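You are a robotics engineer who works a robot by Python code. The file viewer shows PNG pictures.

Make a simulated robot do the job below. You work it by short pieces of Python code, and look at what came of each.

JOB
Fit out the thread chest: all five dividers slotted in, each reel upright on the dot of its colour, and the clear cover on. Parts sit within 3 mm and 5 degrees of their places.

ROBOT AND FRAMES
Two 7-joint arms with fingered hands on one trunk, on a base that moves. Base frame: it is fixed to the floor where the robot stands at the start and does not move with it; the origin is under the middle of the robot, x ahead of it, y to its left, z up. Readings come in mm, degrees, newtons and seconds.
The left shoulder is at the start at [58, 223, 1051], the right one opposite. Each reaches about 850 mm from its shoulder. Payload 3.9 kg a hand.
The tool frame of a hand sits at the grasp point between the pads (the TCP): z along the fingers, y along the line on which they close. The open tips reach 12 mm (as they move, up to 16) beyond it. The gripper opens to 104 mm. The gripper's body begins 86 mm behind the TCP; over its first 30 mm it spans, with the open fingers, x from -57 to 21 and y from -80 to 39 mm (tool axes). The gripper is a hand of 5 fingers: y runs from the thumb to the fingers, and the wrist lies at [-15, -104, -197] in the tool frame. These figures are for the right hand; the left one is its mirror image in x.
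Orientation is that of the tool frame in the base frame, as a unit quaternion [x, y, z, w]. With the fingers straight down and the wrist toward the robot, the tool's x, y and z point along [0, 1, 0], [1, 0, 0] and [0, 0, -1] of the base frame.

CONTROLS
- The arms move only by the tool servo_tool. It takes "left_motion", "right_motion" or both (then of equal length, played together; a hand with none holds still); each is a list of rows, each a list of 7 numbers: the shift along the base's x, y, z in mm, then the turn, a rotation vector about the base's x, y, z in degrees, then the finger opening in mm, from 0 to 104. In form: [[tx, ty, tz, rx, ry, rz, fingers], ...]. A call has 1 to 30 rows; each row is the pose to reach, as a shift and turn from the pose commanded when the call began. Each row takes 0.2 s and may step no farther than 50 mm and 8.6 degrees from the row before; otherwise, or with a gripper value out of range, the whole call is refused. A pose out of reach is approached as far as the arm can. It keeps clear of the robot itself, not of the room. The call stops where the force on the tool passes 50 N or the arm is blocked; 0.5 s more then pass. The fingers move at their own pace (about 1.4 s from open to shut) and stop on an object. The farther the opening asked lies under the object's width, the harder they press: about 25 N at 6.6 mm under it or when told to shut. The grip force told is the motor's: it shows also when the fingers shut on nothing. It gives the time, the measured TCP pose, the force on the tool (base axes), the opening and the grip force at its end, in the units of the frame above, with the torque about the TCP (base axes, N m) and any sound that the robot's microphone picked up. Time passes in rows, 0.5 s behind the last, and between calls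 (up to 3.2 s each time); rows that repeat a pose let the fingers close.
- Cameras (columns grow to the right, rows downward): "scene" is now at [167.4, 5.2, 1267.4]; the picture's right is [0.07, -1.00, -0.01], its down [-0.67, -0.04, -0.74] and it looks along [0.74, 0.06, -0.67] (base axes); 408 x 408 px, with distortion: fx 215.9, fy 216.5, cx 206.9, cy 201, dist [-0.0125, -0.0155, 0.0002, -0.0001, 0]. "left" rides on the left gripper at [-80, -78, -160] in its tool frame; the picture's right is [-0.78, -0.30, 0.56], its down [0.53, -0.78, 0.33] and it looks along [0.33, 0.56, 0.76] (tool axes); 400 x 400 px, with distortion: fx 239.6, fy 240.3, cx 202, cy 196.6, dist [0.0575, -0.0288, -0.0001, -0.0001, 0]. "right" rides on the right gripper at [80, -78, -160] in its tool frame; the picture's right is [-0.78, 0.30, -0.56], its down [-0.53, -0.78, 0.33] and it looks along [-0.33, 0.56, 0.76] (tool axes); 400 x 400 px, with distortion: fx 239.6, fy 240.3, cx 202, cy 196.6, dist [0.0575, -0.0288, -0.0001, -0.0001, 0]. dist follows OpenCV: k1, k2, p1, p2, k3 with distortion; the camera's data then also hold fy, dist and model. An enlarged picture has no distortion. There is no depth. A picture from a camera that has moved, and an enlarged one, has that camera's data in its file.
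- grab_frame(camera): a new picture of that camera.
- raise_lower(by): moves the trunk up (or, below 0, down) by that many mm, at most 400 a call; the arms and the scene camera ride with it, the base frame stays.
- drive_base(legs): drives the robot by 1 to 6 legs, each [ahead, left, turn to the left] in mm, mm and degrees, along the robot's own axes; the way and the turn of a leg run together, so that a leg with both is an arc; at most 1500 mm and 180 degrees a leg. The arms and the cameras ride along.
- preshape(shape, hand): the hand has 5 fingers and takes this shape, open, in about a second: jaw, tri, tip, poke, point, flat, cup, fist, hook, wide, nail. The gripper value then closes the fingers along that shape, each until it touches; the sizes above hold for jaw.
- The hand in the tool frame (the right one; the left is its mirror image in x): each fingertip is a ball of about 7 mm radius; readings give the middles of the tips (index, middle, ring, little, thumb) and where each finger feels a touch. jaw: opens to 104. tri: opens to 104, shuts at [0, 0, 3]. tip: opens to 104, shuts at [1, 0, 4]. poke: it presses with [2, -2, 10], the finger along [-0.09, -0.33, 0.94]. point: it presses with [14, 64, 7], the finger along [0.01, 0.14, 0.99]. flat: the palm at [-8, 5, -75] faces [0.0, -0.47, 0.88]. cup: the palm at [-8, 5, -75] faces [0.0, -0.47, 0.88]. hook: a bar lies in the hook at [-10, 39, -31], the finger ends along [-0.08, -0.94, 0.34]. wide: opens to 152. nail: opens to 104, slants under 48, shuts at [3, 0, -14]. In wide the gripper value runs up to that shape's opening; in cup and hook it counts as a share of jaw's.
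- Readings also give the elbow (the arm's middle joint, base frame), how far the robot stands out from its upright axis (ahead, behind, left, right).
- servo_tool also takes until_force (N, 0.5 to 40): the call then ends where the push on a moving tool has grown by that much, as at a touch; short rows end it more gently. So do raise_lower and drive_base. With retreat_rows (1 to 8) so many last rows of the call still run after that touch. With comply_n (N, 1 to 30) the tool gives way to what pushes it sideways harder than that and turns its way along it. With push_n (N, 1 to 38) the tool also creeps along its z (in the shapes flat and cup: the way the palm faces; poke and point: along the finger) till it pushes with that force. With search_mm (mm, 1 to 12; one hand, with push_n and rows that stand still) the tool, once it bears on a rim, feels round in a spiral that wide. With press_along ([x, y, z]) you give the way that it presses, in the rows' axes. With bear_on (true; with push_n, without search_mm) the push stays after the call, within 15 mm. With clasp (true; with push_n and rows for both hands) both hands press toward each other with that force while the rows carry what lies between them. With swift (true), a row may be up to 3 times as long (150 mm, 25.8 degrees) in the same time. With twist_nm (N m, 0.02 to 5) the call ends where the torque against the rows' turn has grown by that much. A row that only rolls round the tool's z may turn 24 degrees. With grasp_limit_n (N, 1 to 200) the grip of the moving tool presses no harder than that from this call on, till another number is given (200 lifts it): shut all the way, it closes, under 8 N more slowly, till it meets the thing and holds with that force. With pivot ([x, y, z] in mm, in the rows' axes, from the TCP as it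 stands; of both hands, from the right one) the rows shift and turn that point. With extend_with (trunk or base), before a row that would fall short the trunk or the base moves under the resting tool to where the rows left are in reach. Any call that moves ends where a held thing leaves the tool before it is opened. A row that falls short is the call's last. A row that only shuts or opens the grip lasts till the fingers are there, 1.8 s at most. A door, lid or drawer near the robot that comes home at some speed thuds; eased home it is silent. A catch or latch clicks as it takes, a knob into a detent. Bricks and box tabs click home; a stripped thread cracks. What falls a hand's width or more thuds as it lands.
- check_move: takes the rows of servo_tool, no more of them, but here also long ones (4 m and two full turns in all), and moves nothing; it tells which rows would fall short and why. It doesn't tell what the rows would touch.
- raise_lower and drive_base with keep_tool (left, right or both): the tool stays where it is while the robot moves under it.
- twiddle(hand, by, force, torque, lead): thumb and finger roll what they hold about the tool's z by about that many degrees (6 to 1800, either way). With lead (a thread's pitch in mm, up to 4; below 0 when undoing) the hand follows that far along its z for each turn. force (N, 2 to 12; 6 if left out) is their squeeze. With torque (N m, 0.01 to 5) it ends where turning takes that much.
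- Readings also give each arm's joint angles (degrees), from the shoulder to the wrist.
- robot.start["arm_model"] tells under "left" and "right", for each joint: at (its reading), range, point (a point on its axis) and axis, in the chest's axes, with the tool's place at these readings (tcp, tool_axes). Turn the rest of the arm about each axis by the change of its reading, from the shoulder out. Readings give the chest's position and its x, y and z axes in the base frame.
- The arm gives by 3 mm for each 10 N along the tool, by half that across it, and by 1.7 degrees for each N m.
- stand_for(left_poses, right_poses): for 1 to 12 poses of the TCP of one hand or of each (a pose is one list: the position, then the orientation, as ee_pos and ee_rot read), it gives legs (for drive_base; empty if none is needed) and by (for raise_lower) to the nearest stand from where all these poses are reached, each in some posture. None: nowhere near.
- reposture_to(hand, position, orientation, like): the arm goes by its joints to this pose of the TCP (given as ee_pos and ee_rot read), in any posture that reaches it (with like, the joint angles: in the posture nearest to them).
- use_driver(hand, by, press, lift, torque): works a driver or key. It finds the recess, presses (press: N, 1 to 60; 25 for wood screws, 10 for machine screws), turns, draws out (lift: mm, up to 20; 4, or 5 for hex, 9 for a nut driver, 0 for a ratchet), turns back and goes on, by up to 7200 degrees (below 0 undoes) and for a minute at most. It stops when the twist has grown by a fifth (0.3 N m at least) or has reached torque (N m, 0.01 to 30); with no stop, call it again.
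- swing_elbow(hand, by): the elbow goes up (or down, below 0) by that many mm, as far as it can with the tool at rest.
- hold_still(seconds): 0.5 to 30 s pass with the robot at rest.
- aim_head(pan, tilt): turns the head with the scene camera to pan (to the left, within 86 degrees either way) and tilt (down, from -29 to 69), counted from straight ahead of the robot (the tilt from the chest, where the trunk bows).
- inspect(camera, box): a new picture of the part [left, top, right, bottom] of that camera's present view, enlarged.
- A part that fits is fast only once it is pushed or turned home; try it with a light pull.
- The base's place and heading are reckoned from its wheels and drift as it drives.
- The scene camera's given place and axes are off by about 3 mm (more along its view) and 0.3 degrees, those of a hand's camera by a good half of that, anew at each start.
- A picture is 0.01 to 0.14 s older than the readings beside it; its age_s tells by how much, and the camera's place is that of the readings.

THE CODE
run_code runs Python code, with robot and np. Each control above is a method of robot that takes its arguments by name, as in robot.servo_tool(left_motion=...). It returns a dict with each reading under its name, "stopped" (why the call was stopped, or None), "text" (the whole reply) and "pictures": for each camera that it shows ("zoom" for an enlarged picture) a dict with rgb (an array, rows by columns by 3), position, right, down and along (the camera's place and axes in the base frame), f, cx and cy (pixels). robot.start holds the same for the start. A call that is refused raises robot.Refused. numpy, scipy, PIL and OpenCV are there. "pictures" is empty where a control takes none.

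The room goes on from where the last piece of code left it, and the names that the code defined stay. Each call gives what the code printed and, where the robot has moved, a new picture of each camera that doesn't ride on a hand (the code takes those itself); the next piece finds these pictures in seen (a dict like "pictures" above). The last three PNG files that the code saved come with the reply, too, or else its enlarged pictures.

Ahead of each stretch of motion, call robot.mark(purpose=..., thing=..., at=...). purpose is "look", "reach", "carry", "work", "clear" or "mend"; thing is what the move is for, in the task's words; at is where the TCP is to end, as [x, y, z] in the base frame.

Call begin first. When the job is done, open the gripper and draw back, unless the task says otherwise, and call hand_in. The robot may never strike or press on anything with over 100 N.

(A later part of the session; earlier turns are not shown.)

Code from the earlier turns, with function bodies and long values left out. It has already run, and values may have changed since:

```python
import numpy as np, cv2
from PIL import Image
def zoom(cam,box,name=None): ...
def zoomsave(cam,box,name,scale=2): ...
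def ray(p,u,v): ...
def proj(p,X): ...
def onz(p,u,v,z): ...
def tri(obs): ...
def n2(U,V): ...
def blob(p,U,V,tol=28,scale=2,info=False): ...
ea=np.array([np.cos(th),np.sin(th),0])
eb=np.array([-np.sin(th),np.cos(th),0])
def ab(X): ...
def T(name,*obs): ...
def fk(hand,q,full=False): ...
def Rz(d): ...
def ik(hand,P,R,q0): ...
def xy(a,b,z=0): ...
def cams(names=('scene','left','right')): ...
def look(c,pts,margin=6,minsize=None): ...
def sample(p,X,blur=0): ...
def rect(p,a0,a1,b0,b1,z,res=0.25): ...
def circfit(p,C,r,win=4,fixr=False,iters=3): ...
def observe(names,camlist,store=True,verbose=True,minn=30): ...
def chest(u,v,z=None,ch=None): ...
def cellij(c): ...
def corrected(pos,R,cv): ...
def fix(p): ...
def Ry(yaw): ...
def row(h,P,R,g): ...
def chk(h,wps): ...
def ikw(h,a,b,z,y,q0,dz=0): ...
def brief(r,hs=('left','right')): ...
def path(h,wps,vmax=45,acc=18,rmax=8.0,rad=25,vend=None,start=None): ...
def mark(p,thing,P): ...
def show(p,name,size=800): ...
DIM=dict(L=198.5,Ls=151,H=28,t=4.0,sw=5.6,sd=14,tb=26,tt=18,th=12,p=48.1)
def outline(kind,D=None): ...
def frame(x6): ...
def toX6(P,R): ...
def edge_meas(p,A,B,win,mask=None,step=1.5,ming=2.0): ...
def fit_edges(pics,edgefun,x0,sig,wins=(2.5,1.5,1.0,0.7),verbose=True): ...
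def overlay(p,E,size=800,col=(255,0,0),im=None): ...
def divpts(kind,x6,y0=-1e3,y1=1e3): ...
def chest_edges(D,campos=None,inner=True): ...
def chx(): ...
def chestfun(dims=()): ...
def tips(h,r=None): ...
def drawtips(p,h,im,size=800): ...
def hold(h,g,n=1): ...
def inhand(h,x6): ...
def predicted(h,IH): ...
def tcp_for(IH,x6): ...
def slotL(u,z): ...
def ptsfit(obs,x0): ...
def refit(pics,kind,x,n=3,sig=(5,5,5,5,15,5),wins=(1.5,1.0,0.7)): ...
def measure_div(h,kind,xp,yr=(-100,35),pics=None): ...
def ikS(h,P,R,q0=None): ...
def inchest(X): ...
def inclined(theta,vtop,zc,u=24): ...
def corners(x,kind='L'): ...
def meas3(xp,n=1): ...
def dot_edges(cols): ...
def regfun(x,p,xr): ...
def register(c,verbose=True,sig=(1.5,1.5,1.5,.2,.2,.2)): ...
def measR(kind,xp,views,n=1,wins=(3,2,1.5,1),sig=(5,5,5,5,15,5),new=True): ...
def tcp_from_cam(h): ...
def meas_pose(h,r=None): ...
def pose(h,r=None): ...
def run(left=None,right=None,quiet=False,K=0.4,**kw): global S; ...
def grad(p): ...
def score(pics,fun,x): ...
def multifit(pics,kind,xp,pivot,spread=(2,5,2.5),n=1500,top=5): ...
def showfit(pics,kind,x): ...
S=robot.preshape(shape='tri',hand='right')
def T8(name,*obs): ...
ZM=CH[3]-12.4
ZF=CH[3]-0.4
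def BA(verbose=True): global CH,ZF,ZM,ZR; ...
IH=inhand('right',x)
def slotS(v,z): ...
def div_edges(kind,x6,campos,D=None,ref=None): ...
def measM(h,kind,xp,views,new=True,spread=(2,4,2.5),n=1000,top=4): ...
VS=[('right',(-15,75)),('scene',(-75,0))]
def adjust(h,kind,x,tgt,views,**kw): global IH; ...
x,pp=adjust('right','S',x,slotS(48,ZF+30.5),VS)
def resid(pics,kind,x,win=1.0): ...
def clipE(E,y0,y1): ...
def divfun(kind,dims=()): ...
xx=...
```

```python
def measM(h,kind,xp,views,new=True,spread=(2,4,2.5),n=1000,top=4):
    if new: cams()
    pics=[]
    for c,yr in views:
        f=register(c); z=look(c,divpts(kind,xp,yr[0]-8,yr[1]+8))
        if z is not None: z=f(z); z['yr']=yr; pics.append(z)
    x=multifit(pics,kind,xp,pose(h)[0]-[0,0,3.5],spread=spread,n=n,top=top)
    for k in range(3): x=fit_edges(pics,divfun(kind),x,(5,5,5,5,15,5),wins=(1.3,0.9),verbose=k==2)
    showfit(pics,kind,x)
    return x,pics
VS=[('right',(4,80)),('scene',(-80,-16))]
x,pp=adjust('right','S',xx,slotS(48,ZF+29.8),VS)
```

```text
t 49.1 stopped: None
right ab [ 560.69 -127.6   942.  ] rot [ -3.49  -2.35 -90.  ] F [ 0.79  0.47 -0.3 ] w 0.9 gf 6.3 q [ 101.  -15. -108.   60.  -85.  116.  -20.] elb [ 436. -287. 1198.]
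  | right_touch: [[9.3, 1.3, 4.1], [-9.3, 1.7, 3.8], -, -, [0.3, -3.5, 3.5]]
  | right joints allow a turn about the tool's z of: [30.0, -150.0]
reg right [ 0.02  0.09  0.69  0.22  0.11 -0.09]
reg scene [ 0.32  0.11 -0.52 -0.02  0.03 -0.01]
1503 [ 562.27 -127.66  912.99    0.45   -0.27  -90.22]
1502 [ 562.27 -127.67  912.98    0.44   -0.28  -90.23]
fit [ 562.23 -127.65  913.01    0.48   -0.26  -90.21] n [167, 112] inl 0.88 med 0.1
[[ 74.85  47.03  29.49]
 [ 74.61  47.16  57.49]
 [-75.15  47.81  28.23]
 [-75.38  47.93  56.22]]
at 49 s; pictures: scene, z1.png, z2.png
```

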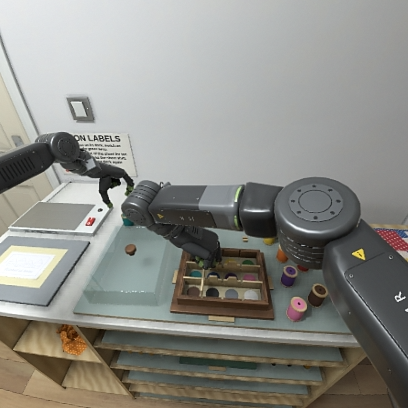

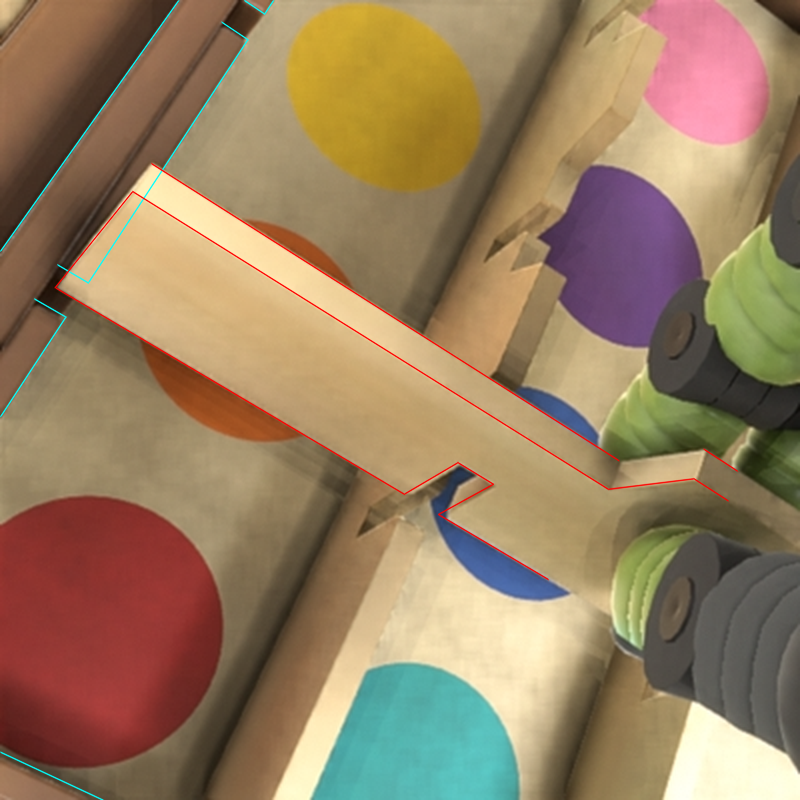

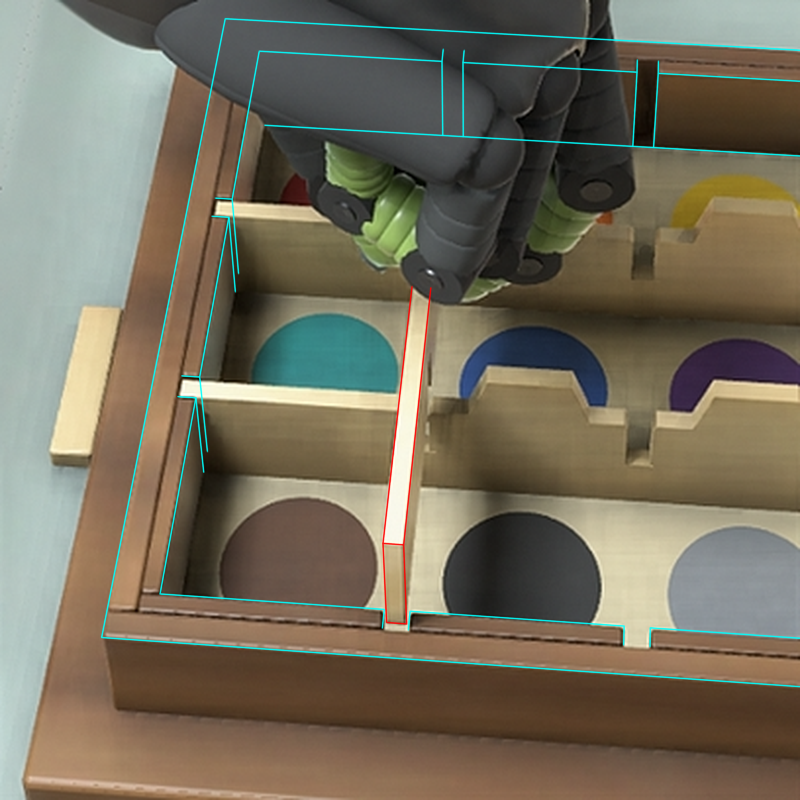

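```python
def enter(h,kind,x,tgt,views,gain=0.75,depth=6):
    """trim at the present height, then go `depth` below the rim"""
    global IH
    IH=inhand(h,x); t=x+gain*(tgt-x); t[2]=x[2]; t2=t.copy(); t2[2]=ZF+27.9-depth
    a=tcp_for(IH,t); b=tcp_for(IH,t2); d=b[0]-a[0]
    run(**{h:[(a[0],a[1],0),(a[0]+0.15*d,a[1],0),(a[0]+0.55*d,a[1],0),(b[0],b[1],0)]},K=0,until_force=4)
    return measM(h,kind,predicted(h,IH),views,spread=(1.5,1,.5),n=400,top=2)
x,pp=enter('right','S',x,slotS(48,ZF),VS)
```

```text
t 50.3 stopped: None
right ab [ 561.98 -127.83  935.8 ] rot [ -3.41  -1.35 -89.31] F [-0.48 -0.16 -0.1 ] w 0.9 gf 5.9 q [ 100.  -15. -108.   59.  -86.  115.  -21.] elb [ 435. -290. 1190.]
  | right_touch: [[8.8, 2.4, 4.0], [-7.6, 0.7, 4.0], -, -, [0.2, -3.3, 3.2]]
  | right joints allow a turn about the tool's z of: [30.0, -150.0]
reg right [-0.94  1.2  -0.61  0.24  0.08 -0.07]
reg scene [ 0.31  0.1  -0.44 -0.02  0.03 -0.01]
1440 [ 562.63 -126.89  905.81   -0.49    0.34  -89.82]
1440 [ 562.61 -126.87  905.83   -0.52    0.4   -89.83]
fit [ 562.63 -126.85  905.87   -0.42    0.36  -89.78] n [166, 112] inl 0.84 med 0.07
[[ 75.24  48.4   21.17]
 [ 75.45  48.22  49.17]
 [-74.75  48.04  22.26]
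 [-74.55  47.86  50.26]]
at 50 s; pictures: scene, z1.png, z2.png
```

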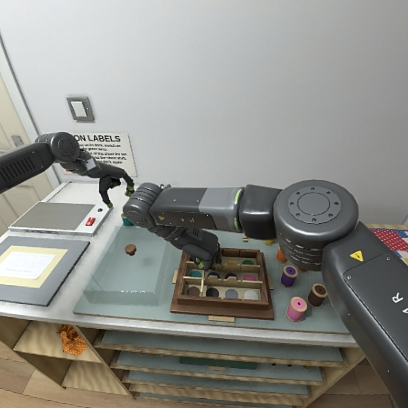

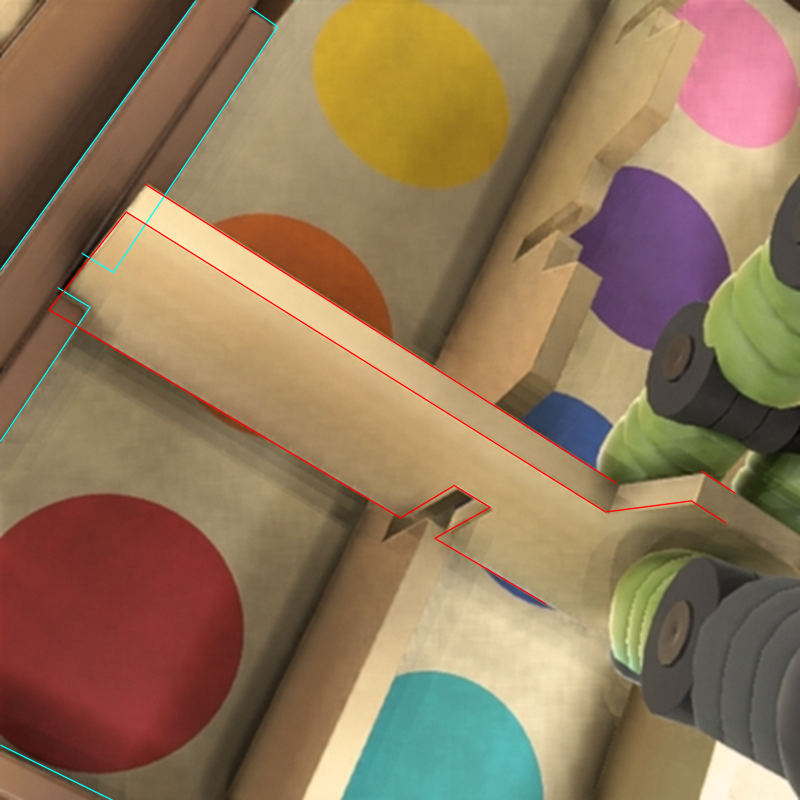

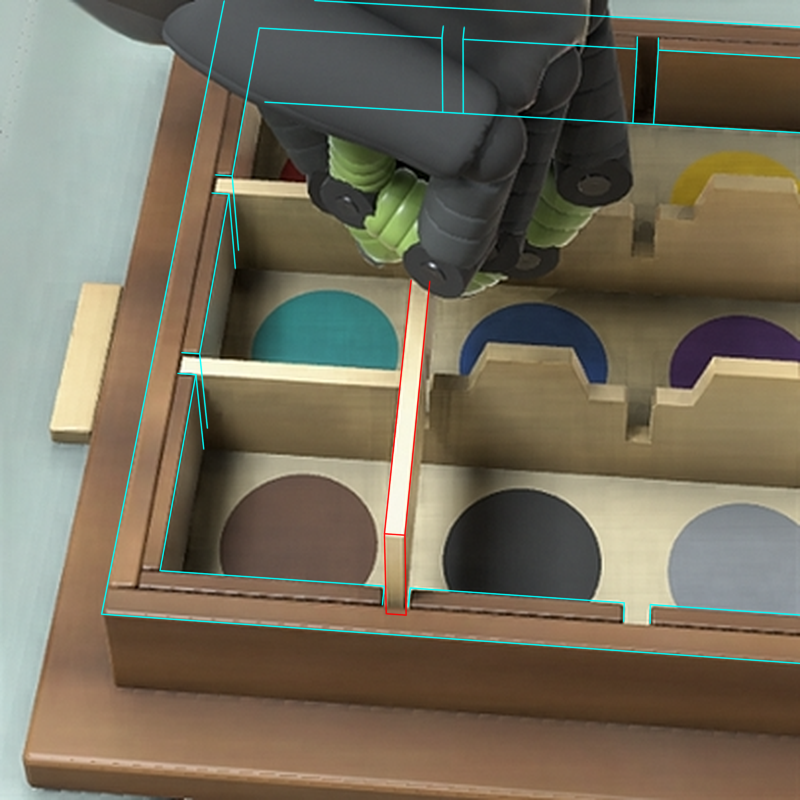

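```python
def home(h,kind,x,tgt,views):
    global IH
    IH=inhand(h,x); t=x+0.7*(tgt-x); t[2]=ZF-0.5
    t1=t.copy(); t1[2]=x[2]-4
    run(**{h:path(h,[(*tcp_for(IH,t1),0),(*tcp_for(IH,t),0)],vmax=6,rmax=2,acc=4,rad=1)},K=0.2,until_force=3.5)
    return measM(h,kind,predicted(h,IH),views,spread=(1.5,1,.5),n=400,top=2)
x,pp=home('right','S',x,slotS(48,ZF),VS)
```

```text
t 51.7 stopped: None
right ab [ 562.17 -128.52  913.5 ] rot [ -3.48  -2.34 -89.31] F [-0.63  0.    0.1 ] w 0.9 gf 6.2 q [  96.  -16. -108.   58.  -89.  114.  -20.] elb [ 435. -288. 1178.]
  | right_touch: [[8.5, 1.9, 4.0], [-7.9, 1.5, 3.9], -, -, [-0.4, -3.3, 3.1]]
  | right joints allow a turn about the tool's z of: [40.0, -150.0]
reg right [ 0.11 -0.15 -0.44  0.15  0.02 -0.04]
reg scene [ 0.31  0.06 -0.52 -0.04  0.01  0.02]
1280 [ 562.51 -127.33  883.82    0.06   -0.19  -89.89]
1280 [ 562.51 -127.35  883.83    0.06   -0.22  -89.89]
fit [ 562.49 -127.35  883.84    0.03   -0.2   -89.89] n [160, 84] inl 0.9 med 0.04
[[ 75.1   47.74  -0.28]
 [ 75.09  47.84  27.72]
 [-74.9   47.69  -0.36]
 [-74.91  47.79  27.64]]
at 52 s; pictures: scene, z1.png, z2.png
```

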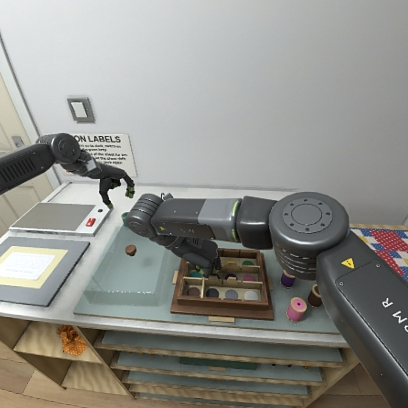

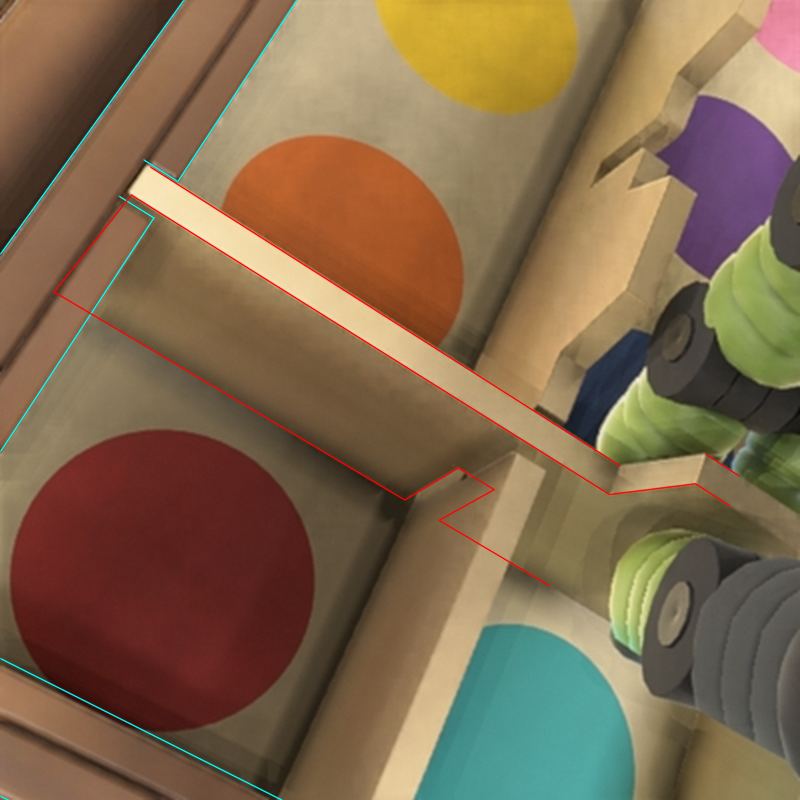

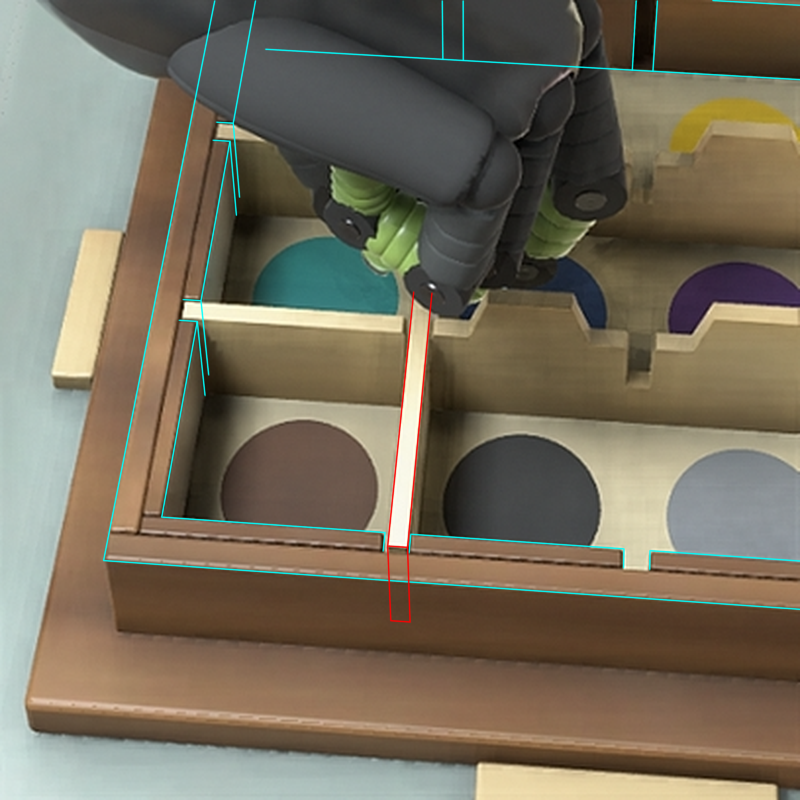

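```python
def release_div(h,thing,g=15):
    P0,R0_=pose(h); mark('clear',thing,P0+[0,0,36])
    run(**{h:[(P0,R0_,8),(P0+[0,0,1],R0_,g),(P0+[0,0,12],R0_,g),(P0+[0,0,36],R0_,g)]},quiet=True)
def goto_short(s,thing):
    G=xy(s[0]+0.5,s[1],ZM+29); P0,R0_=pose('right'); mark('reach',thing,G)
    run(right=path('right',[(P0+[0,0,25]-15*eb,Ry(-85),15),(G+[0,0,70],Ry(0),15),(G,Ry(0),15)],vmax=42,acc=16,vend=7,rad=30))
    cams(); z=fix(look('right',divpts('S',s,-20,80))); z['yr']=(4,80); s=s.copy(); s[2]=ZM
    x=scan_ab([z],s); 
    Image.fromarray(drawtips(z,'right',overlay(z,divfun('S')(x,z,x)))).save('z1.png')
    show(look('scene',[chest(-85,110,912),chest(85,-110,912),chest(-85,-110,884),chest(85,110,912)],2),'z2.png')
    rel=x[:3]-ab(tcp_from_cam('right')); print('divider rel. to TCP',rel)
    return x,rel
def scan_ab(pics,s,kind='S'):
    fun=divfun(kind); best=max(((score(pics,fun,s+[da,db,0,0,0,0]),da,db) for da in np.arange(-5,5.1,0.4) for db in np.arange(-4,4.1,0.8)))
    x=s+[best[1],best[2],0,0,0,0]
    for k in range(2): x=fit_edges(pics,fun,x,[3,3,2,.01,.01,.3],wins=(1.2,.8),verbose=k==1)
    return x
release_div('right','near short divider')
x,rel=goto_short(np.array([732.6,-425.6,ZM,0,0,0.12]),'middle short divider')
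```

```text
t 57.8 stopped: None
right ab [ 732.98 -425.78  901.4 ] rot [-0.16  0.03 -0.06] F [ 0.22  0.35 -0.2 ] w 14.8 gf 0.0 q [ 102.   42. -115.   81. -111.   45. -126.] elb [ 386. -597. 1192.]
  | right joints allow a turn about the tool's z of: [100.0, -20.0]
fit [ 732.43 -423.86  872.67   -0.     -0.      0.15] n [157] inl 0.97 med 0.04
divider rel. to TCP [ -0.82   0.62 -27.11]
at 58 s; pictures: scene, z1.png, z2.png
```

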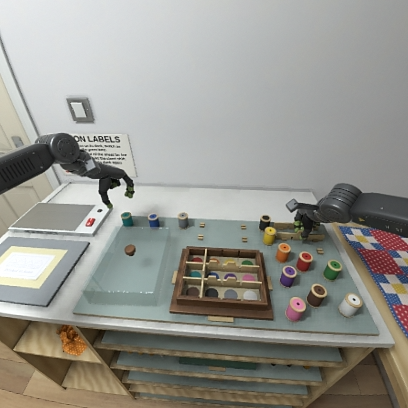

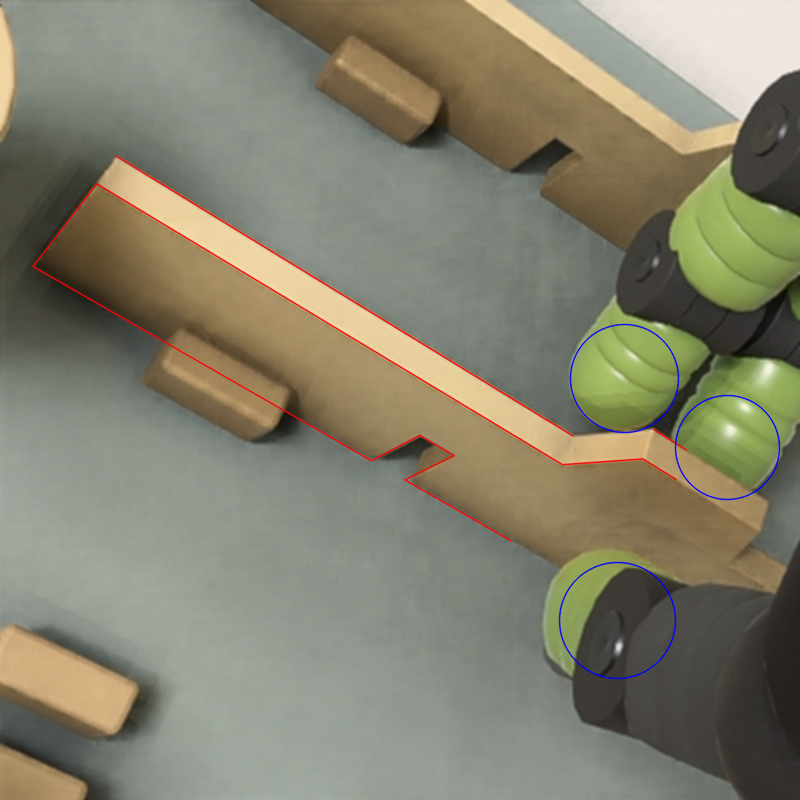

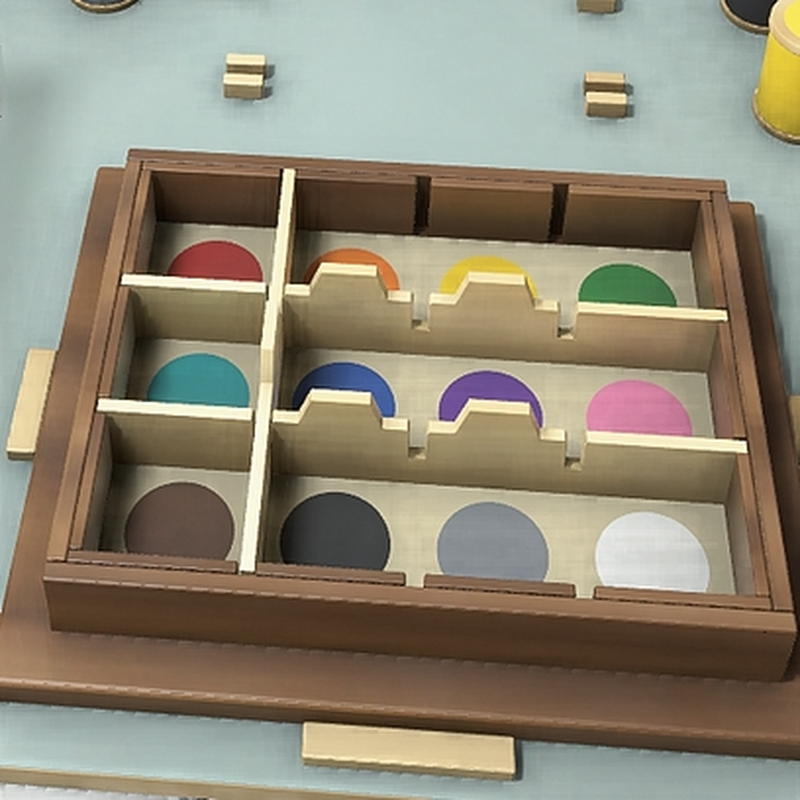

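```python
MOUNT={}
for h,p in (('left',p0left),('right',p0right)):
    P,R=meas_pose(h,robot.start); MOUNT[h]=(np.array([-80 if h=='left' else 80,-78,-160.]),R.T@np.array([p['right'],p['down'],p['along']]).T)
def rigid(p,h):
    """picture posed from the tracked hand pose"""
    P,R=pose(h); q=dict(p); M=R@MOUNT[h][1]; q.update(position=P+R@MOUNT[h][0],right=M[:,0],down=M[:,1],along=M[:,2]); return fix(q)
def grip_short(s,rel,v,thing):
    global IH
    P0,R0_=pose('right'); P1=P0+(rel[0]+0.5)*ea+rel[1]*0.5*eb
    run(right=[(P1,R0_,0)],grasp_limit_n=6)
    cams(('right',)); z=rigid(look('right',divpts('S',s,-20,80)),'right'); z['yr']=(4,80)
    xp=np.r_[ab(P0)+rel,0,1,s[5]]
    x=multifit([z],'S',xp,pose('right')[0]-[0,0,3.5],spread=(.4,2,.7),n=500,top=2)
    Image.fromarray(overlay(z,divfun('S')(x,z,x))).save('z3.png')
    assert S['right_grip_force']>3 and abs(x[4])<6
    IH=inhand('right',x); P1,R1_=tcp_for(IH,slotS(v,ZF+33)); P0,R0_=pose('right')
    mark('carry',thing,tcp_for(IH,slotS(v,ZF))[0])
    run(right=path('right',[(P0+[0,0,76],R0_,0),(P1+[0,0,32],R1_,0),(P1,R1_,0)],vmax=40,acc=14,vend=7,rad=22))
    xp=predicted('right',IH); print('pred',xp)
    return measM('right','S',xp,VS)
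x,pp=grip_short(x,rel,0,'middle short divider')
```

```text
t 59.0 stopped: None
right ab [ 733.08 -425.81  901.1 ] rot [-0.16  0.03 -0.06] F [ 0.6   0.22 -0.3 ] w 2.7 gf 5.5 q [ 102.   42. -115.   81. -111.   45. -126.] elb [ 384. -598. 1187.]
  | right_touch: [[9.1, 1.5, 3.6], [-9.0, 2.3, 3.1], -, -, [0.1, -2.0, 1.1]]
  | right joints allow a turn about the tool's z of: [100.0, -20.0]
880 [ 731.39 -424.85  874.9    -0.8     0.65   -0.04]
880 [ 731.39 -424.85  874.91   -0.82    0.65   -0.05]
t 63.6 stopped: None
right ab [ 561.67 -175.23  942.7 ] rot [  0.08  -1.2  -90.05] F [-0.19 -0.25 -0.4 ] w 0.0 gf 5.7 q [ 102.   -4. -105.   74.  -87.  114.  -15.] elb [ 452. -353. 1203.]
  | right_touch: [[9.1, 1.0, 5.1], [-7.6, 1.0, 4.0], -, -, [0.0, -3.2, 3.3]]
  | right joints allow a turn about the tool's z of: [210.0, -150.0]
pred [ 562.58 -174.67  916.67    0.04   -0.03  -89.97]
reg right [ 0.01 -1.29 -0.4  -0.1  -0.04 -0.04]
reg scene [ 0.23  0.06 -0.38 -0.07  0.03 -0.04]
1372 [ 563.12 -173.4   915.05    2.01    2.06  -89.16]
1372 [ 563.12 -173.4   915.05    2.01    2.06  -89.16]
1372 [ 563.12 -173.4   915.05    2.      2.06  -89.16]
fit [ 563.11 -173.42  914.94    2.03    2.07  -89.19] n [167, 112] inl 0.88 med 0.09
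[[ 75.61   2.5   33.44]
 [ 74.63   1.48  61.41]
 [-74.29   0.79  28.13]
 [-75.27  -0.23  56.09]]
at 64 s; pictures: scene, z3.png, z1.png, z2.png
```

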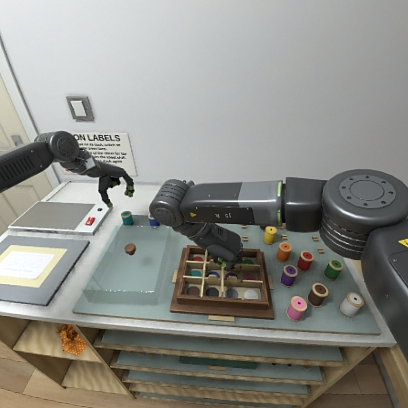

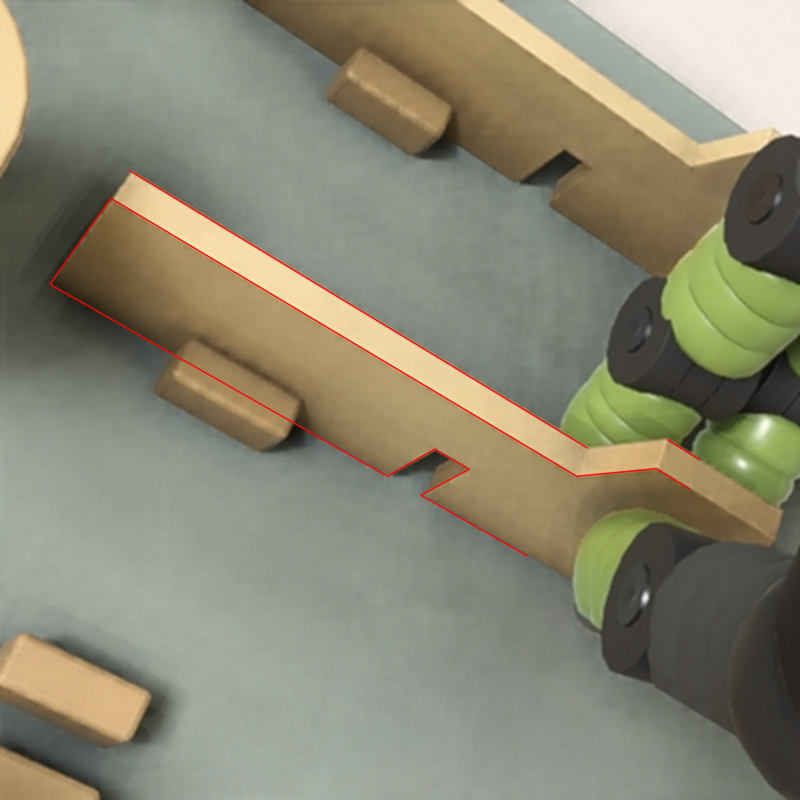

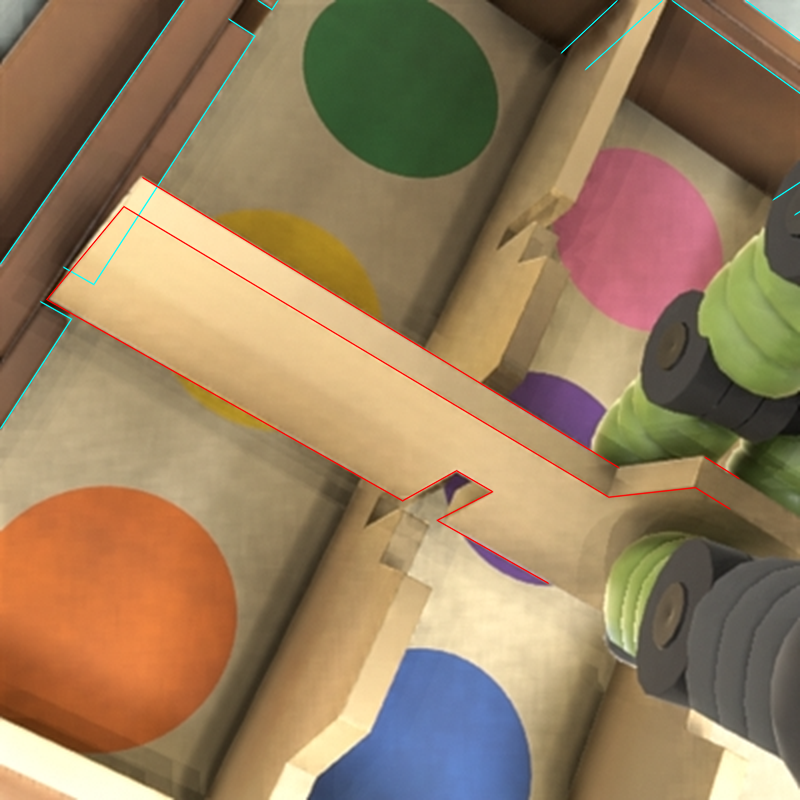

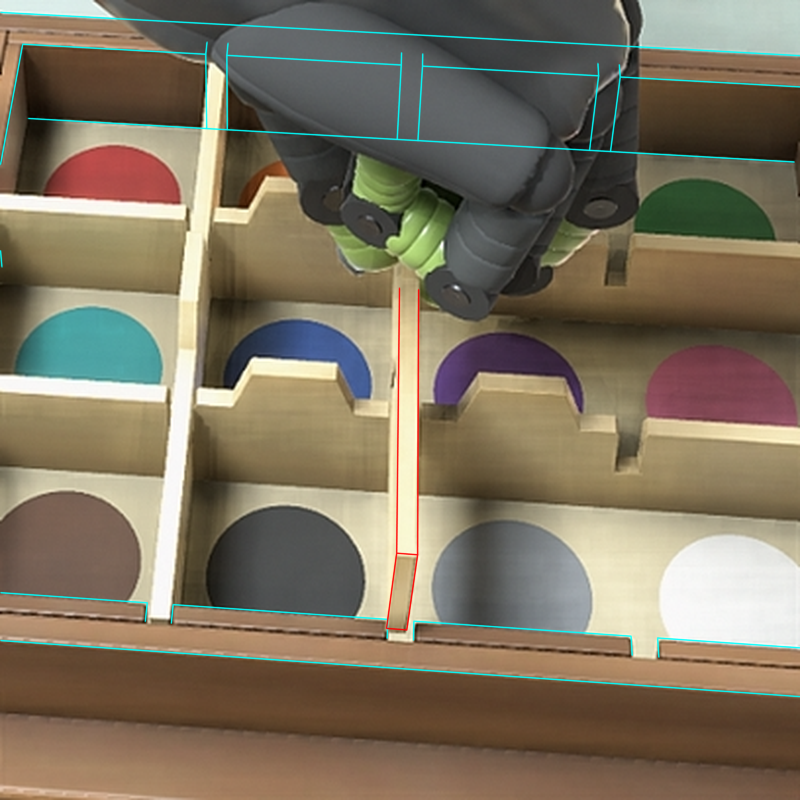

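```python
x,pp=adjust('right','S',x,slotS(0,ZF+30.8),VS)
```

```text
t 64.2 stopped: None
right ab [ 562.93 -176.18  942.1 ] rot [ -3.22  -1.21 -90.71] F [-0.16 -0.47  0.3 ] w 0.0 gf 5.8 q [ 101.   -5. -106.   70.  -86.  116.  -17.] elb [ 444. -345. 1200.]
  | right_touch: [[8.7, 1.0, 4.0], [-7.9, 1.0, 4.6], -, -, [-0.2, -2.8, 2.8]]
  | right joints allow a turn about the tool's z of: [210.0, -150.0]
reg right [ 0.39  0.43 -0.19 -0.03  0.05  0.03]
reg scene [ 0.27  0.17 -0.31 -0.05  0.03 -0.03]
1462 [ 563.3  -174.98  915.45    0.06   -0.03  -89.81]
1462 [ 563.31 -174.98  915.45    0.04   -0.03  -89.81]
fit [ 563.3  -174.98  915.48   -0.04   -0.02  -89.83] n [166, 110] inl 0.89 med 0.09
[[ 75.84   0.19  31.27]
 [ 75.86   0.2   59.27]
 [-74.16  -0.03  31.38]
 [-74.14  -0.02  59.38]]
at 64 s; pictures: scene, z1.png, z2.png
```

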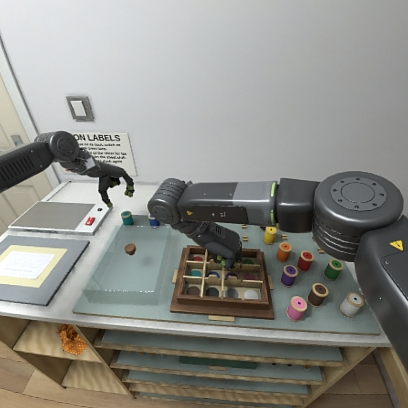

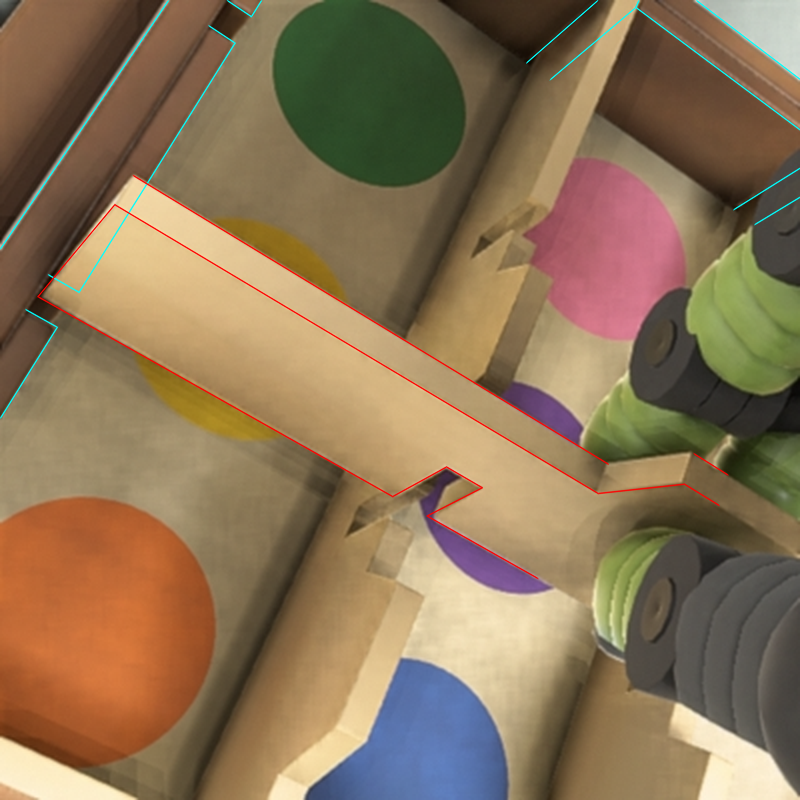

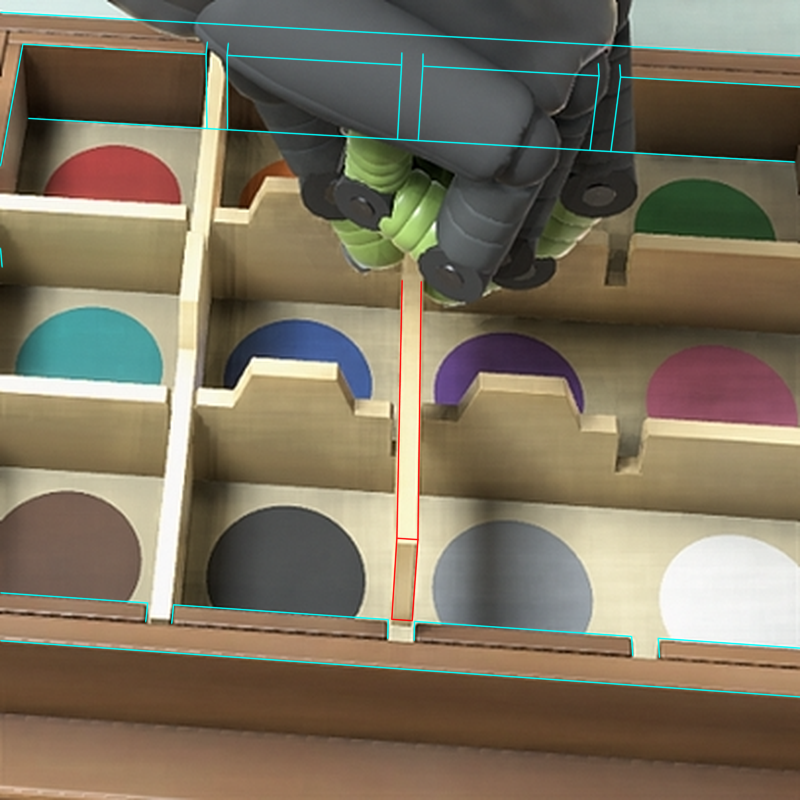

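```python
x,pp=enter('right','S',x,slotS(0,ZF),VS,gain=0.85)
c=corners(x,'S')
if max(c[0,2],c[2,2])<24.5: x,pp=home('right','S',x,slotS(0,ZF),VS)
```

```text
t 65.6 stopped: None
right ab [ 561.31 -176.9   932.4 ] rot [ -3.19  -1.03 -90.71] F [ 0.6 -0.1  0.1] w 0.9 gf 5.7 q [ 100.   -5. -106.   71.  -87.  115.  -17.] elb [ 451. -346. 1195.]
  | right_touch: [[9.3, 0.0, 3.4], [-9.1, 1.4, 2.0], -, -, [-0.9, -2.7, 2.5]]
  | right joints allow a turn about the tool's z of: [210.0, -150.0]
reg right [ 0.75 -0.81 -0.67  0.01  0.03  0.02]
reg scene [ 0.26  0.04 -0.38 -0.04  0.03 -0.03]
1317 [ 559.4  -174.87  906.02   -4.94   -0.39  -89.59]
1253 [ 562.34 -174.6   906.23   -4.19   -0.45  -89.27]
fit [ 559.34 -174.89  905.9    -4.96   -0.36  -89.64] n [167, 109] inl 0.8 med 0.09
[[ 71.61   0.5   15.26]
 [ 74.03   0.68  43.15]
 [-77.83  -0.13  28.24]
 [-75.41   0.05  56.13]]
at 66 s; pictures: scene, z1.png, z2.png
```

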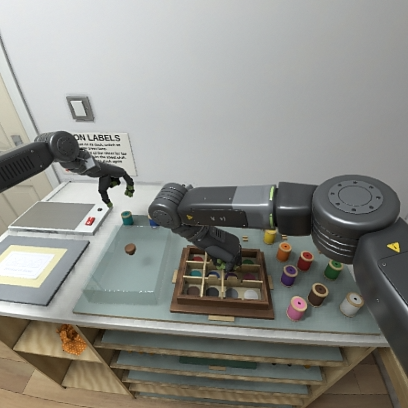

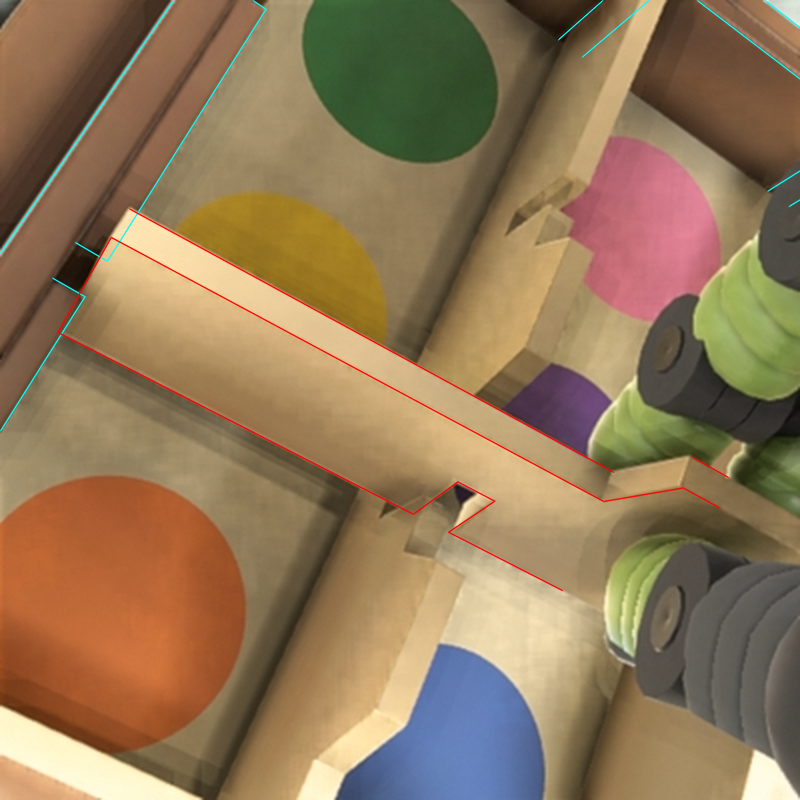

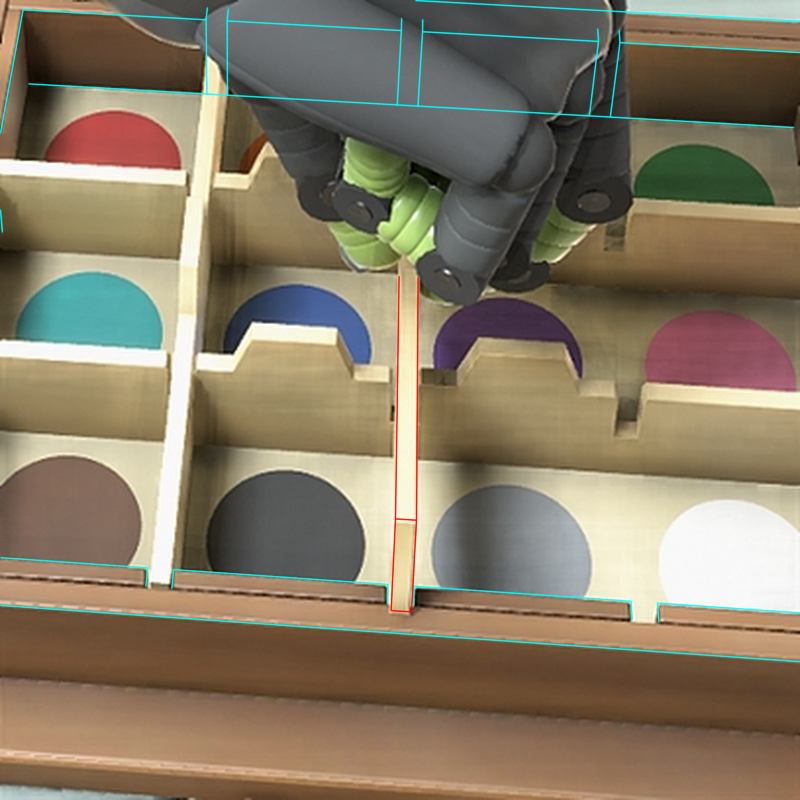

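```python
mark('mend','middle short divider',tcp_for(IH,slotS(0,ZF))[0])
IH=inhand('right',x)
t1=x.copy(); t1[0]+=2.7; t1[2]+=0.4; t1[1]-=0.1
t2=slotS(0,ZF+21.5); t2[0]+=0.1; t2[3]=-2.0
t3=slotS(0,ZF+21); t3[0]+=0.1
run(right=[(*tcp_for(IH,t),0) for t in (t1,t1,t2,t3)],K=0,until_force=4)
x,pp=measM('right','S',predicted('right',IH),VS,spread=(2.5,1,.5),n=600,top=3)
```

```text
t 66.8 stopped: None
right ab [ 562.1 -177.7  931.4] rot [  0.94  -4.82 -90.91] F [ 0.61  1.17 -0.2 ] w 0.9 gf 5.5 q [ 100.   -4. -105.   75.  -90.  114.  -12.] elb [ 452. -351. 1190.]
  | right_touch: [[8.5, 0.6, 3.7], [-8.4, 1.2, 3.8], -, -, [0.7, -2.9, 2.5]]
  | right joints allow a turn about the tool's z of: [190.0, -150.0]
reg right [-0.49  0.3  -0.42  0.08 -0.08  0.07]
reg scene [ 0.27  0.11 -0.35 -0.04  0.02 -0.03]
1267 [ 563.65 -174.72  904.53    2.62    3.23  -89.52]
1267 [ 563.66 -174.73  904.54    2.63    3.23  -89.51]
1267 [ 563.67 -174.71  904.56    2.67    3.22  -89.49]
fit [ 563.64 -174.73  904.44    2.6     3.31  -89.55] n [167, 105] inl 0.89 med 0.09
[[ 76.11   0.62  23.68]
 [ 74.85  -1.01  51.61]
 [-73.74   0.06  16.89]
 [-75.    -1.57  44.81]]
at 67 s; pictures: scene, z1.png, z2.png
```

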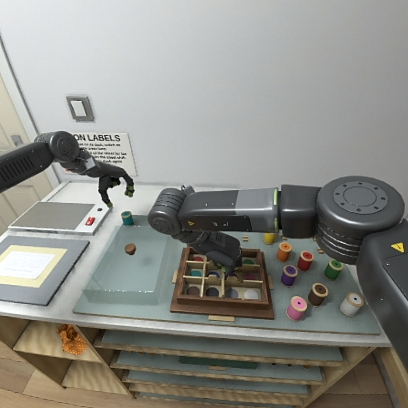

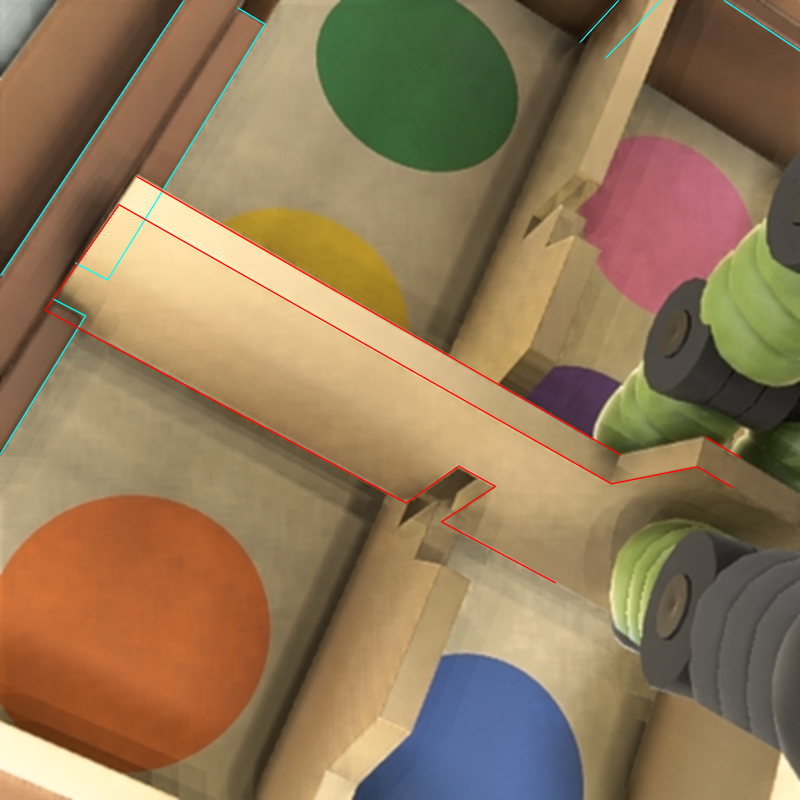

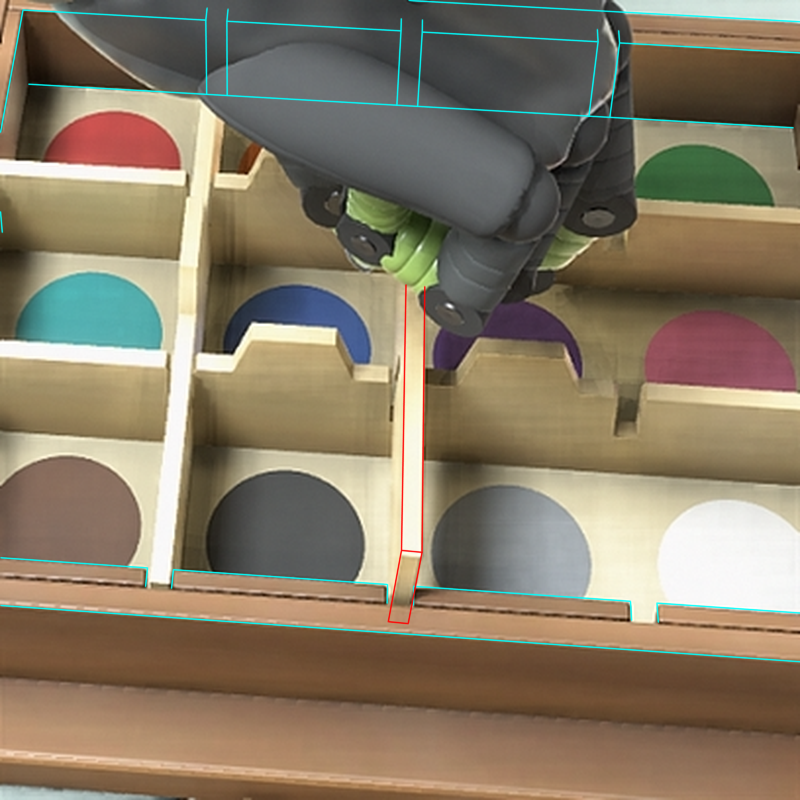

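```python
x,pp=adjust('right','S',x,slotS(0,ZF+18),VS)
```

```text
t 67.9 stopped: None
right ab [ 561.95 -175.33  929.7 ] rot [ -3.43  -5.29 -91.11] F [ 0.51  0.25 -0.1 ] w 0.9 gf 5.8 q [  99.   -8. -108.   69.  -89.  116.  -15.] elb [ 447. -332. 1192.]
  | right_touch: [[7.5, 1.1, 4.3], [-9.3, 1.2, 3.2], -, -, [-0.2, -2.9, 3.2]]
  | right joints allow a turn about the tool's z of: [200.0, -150.0]
reg right [ 0.6   0.12 -0.37  0.06  0.18 -0.07]
reg scene [ 0.38  0.04 -0.65 -0.03 -0.02 -0.02]
1354 [ 562.73 -174.3   901.25    0.29   -1.21  -89.55]
1354 [ 562.74 -174.3   901.26    0.32   -1.21  -89.54]
fit [ 562.71 -174.31  901.29    0.26   -1.24  -89.54] n [165, 109] inl 0.9 med 0.08
[[ 75.25   1.24  17.47]
 [ 75.12   1.85  45.47]
 [-74.74   0.26  16.79]
 [-74.87   0.87  44.78]]
at 68 s; pictures: scene, z1.png, z2.png
```

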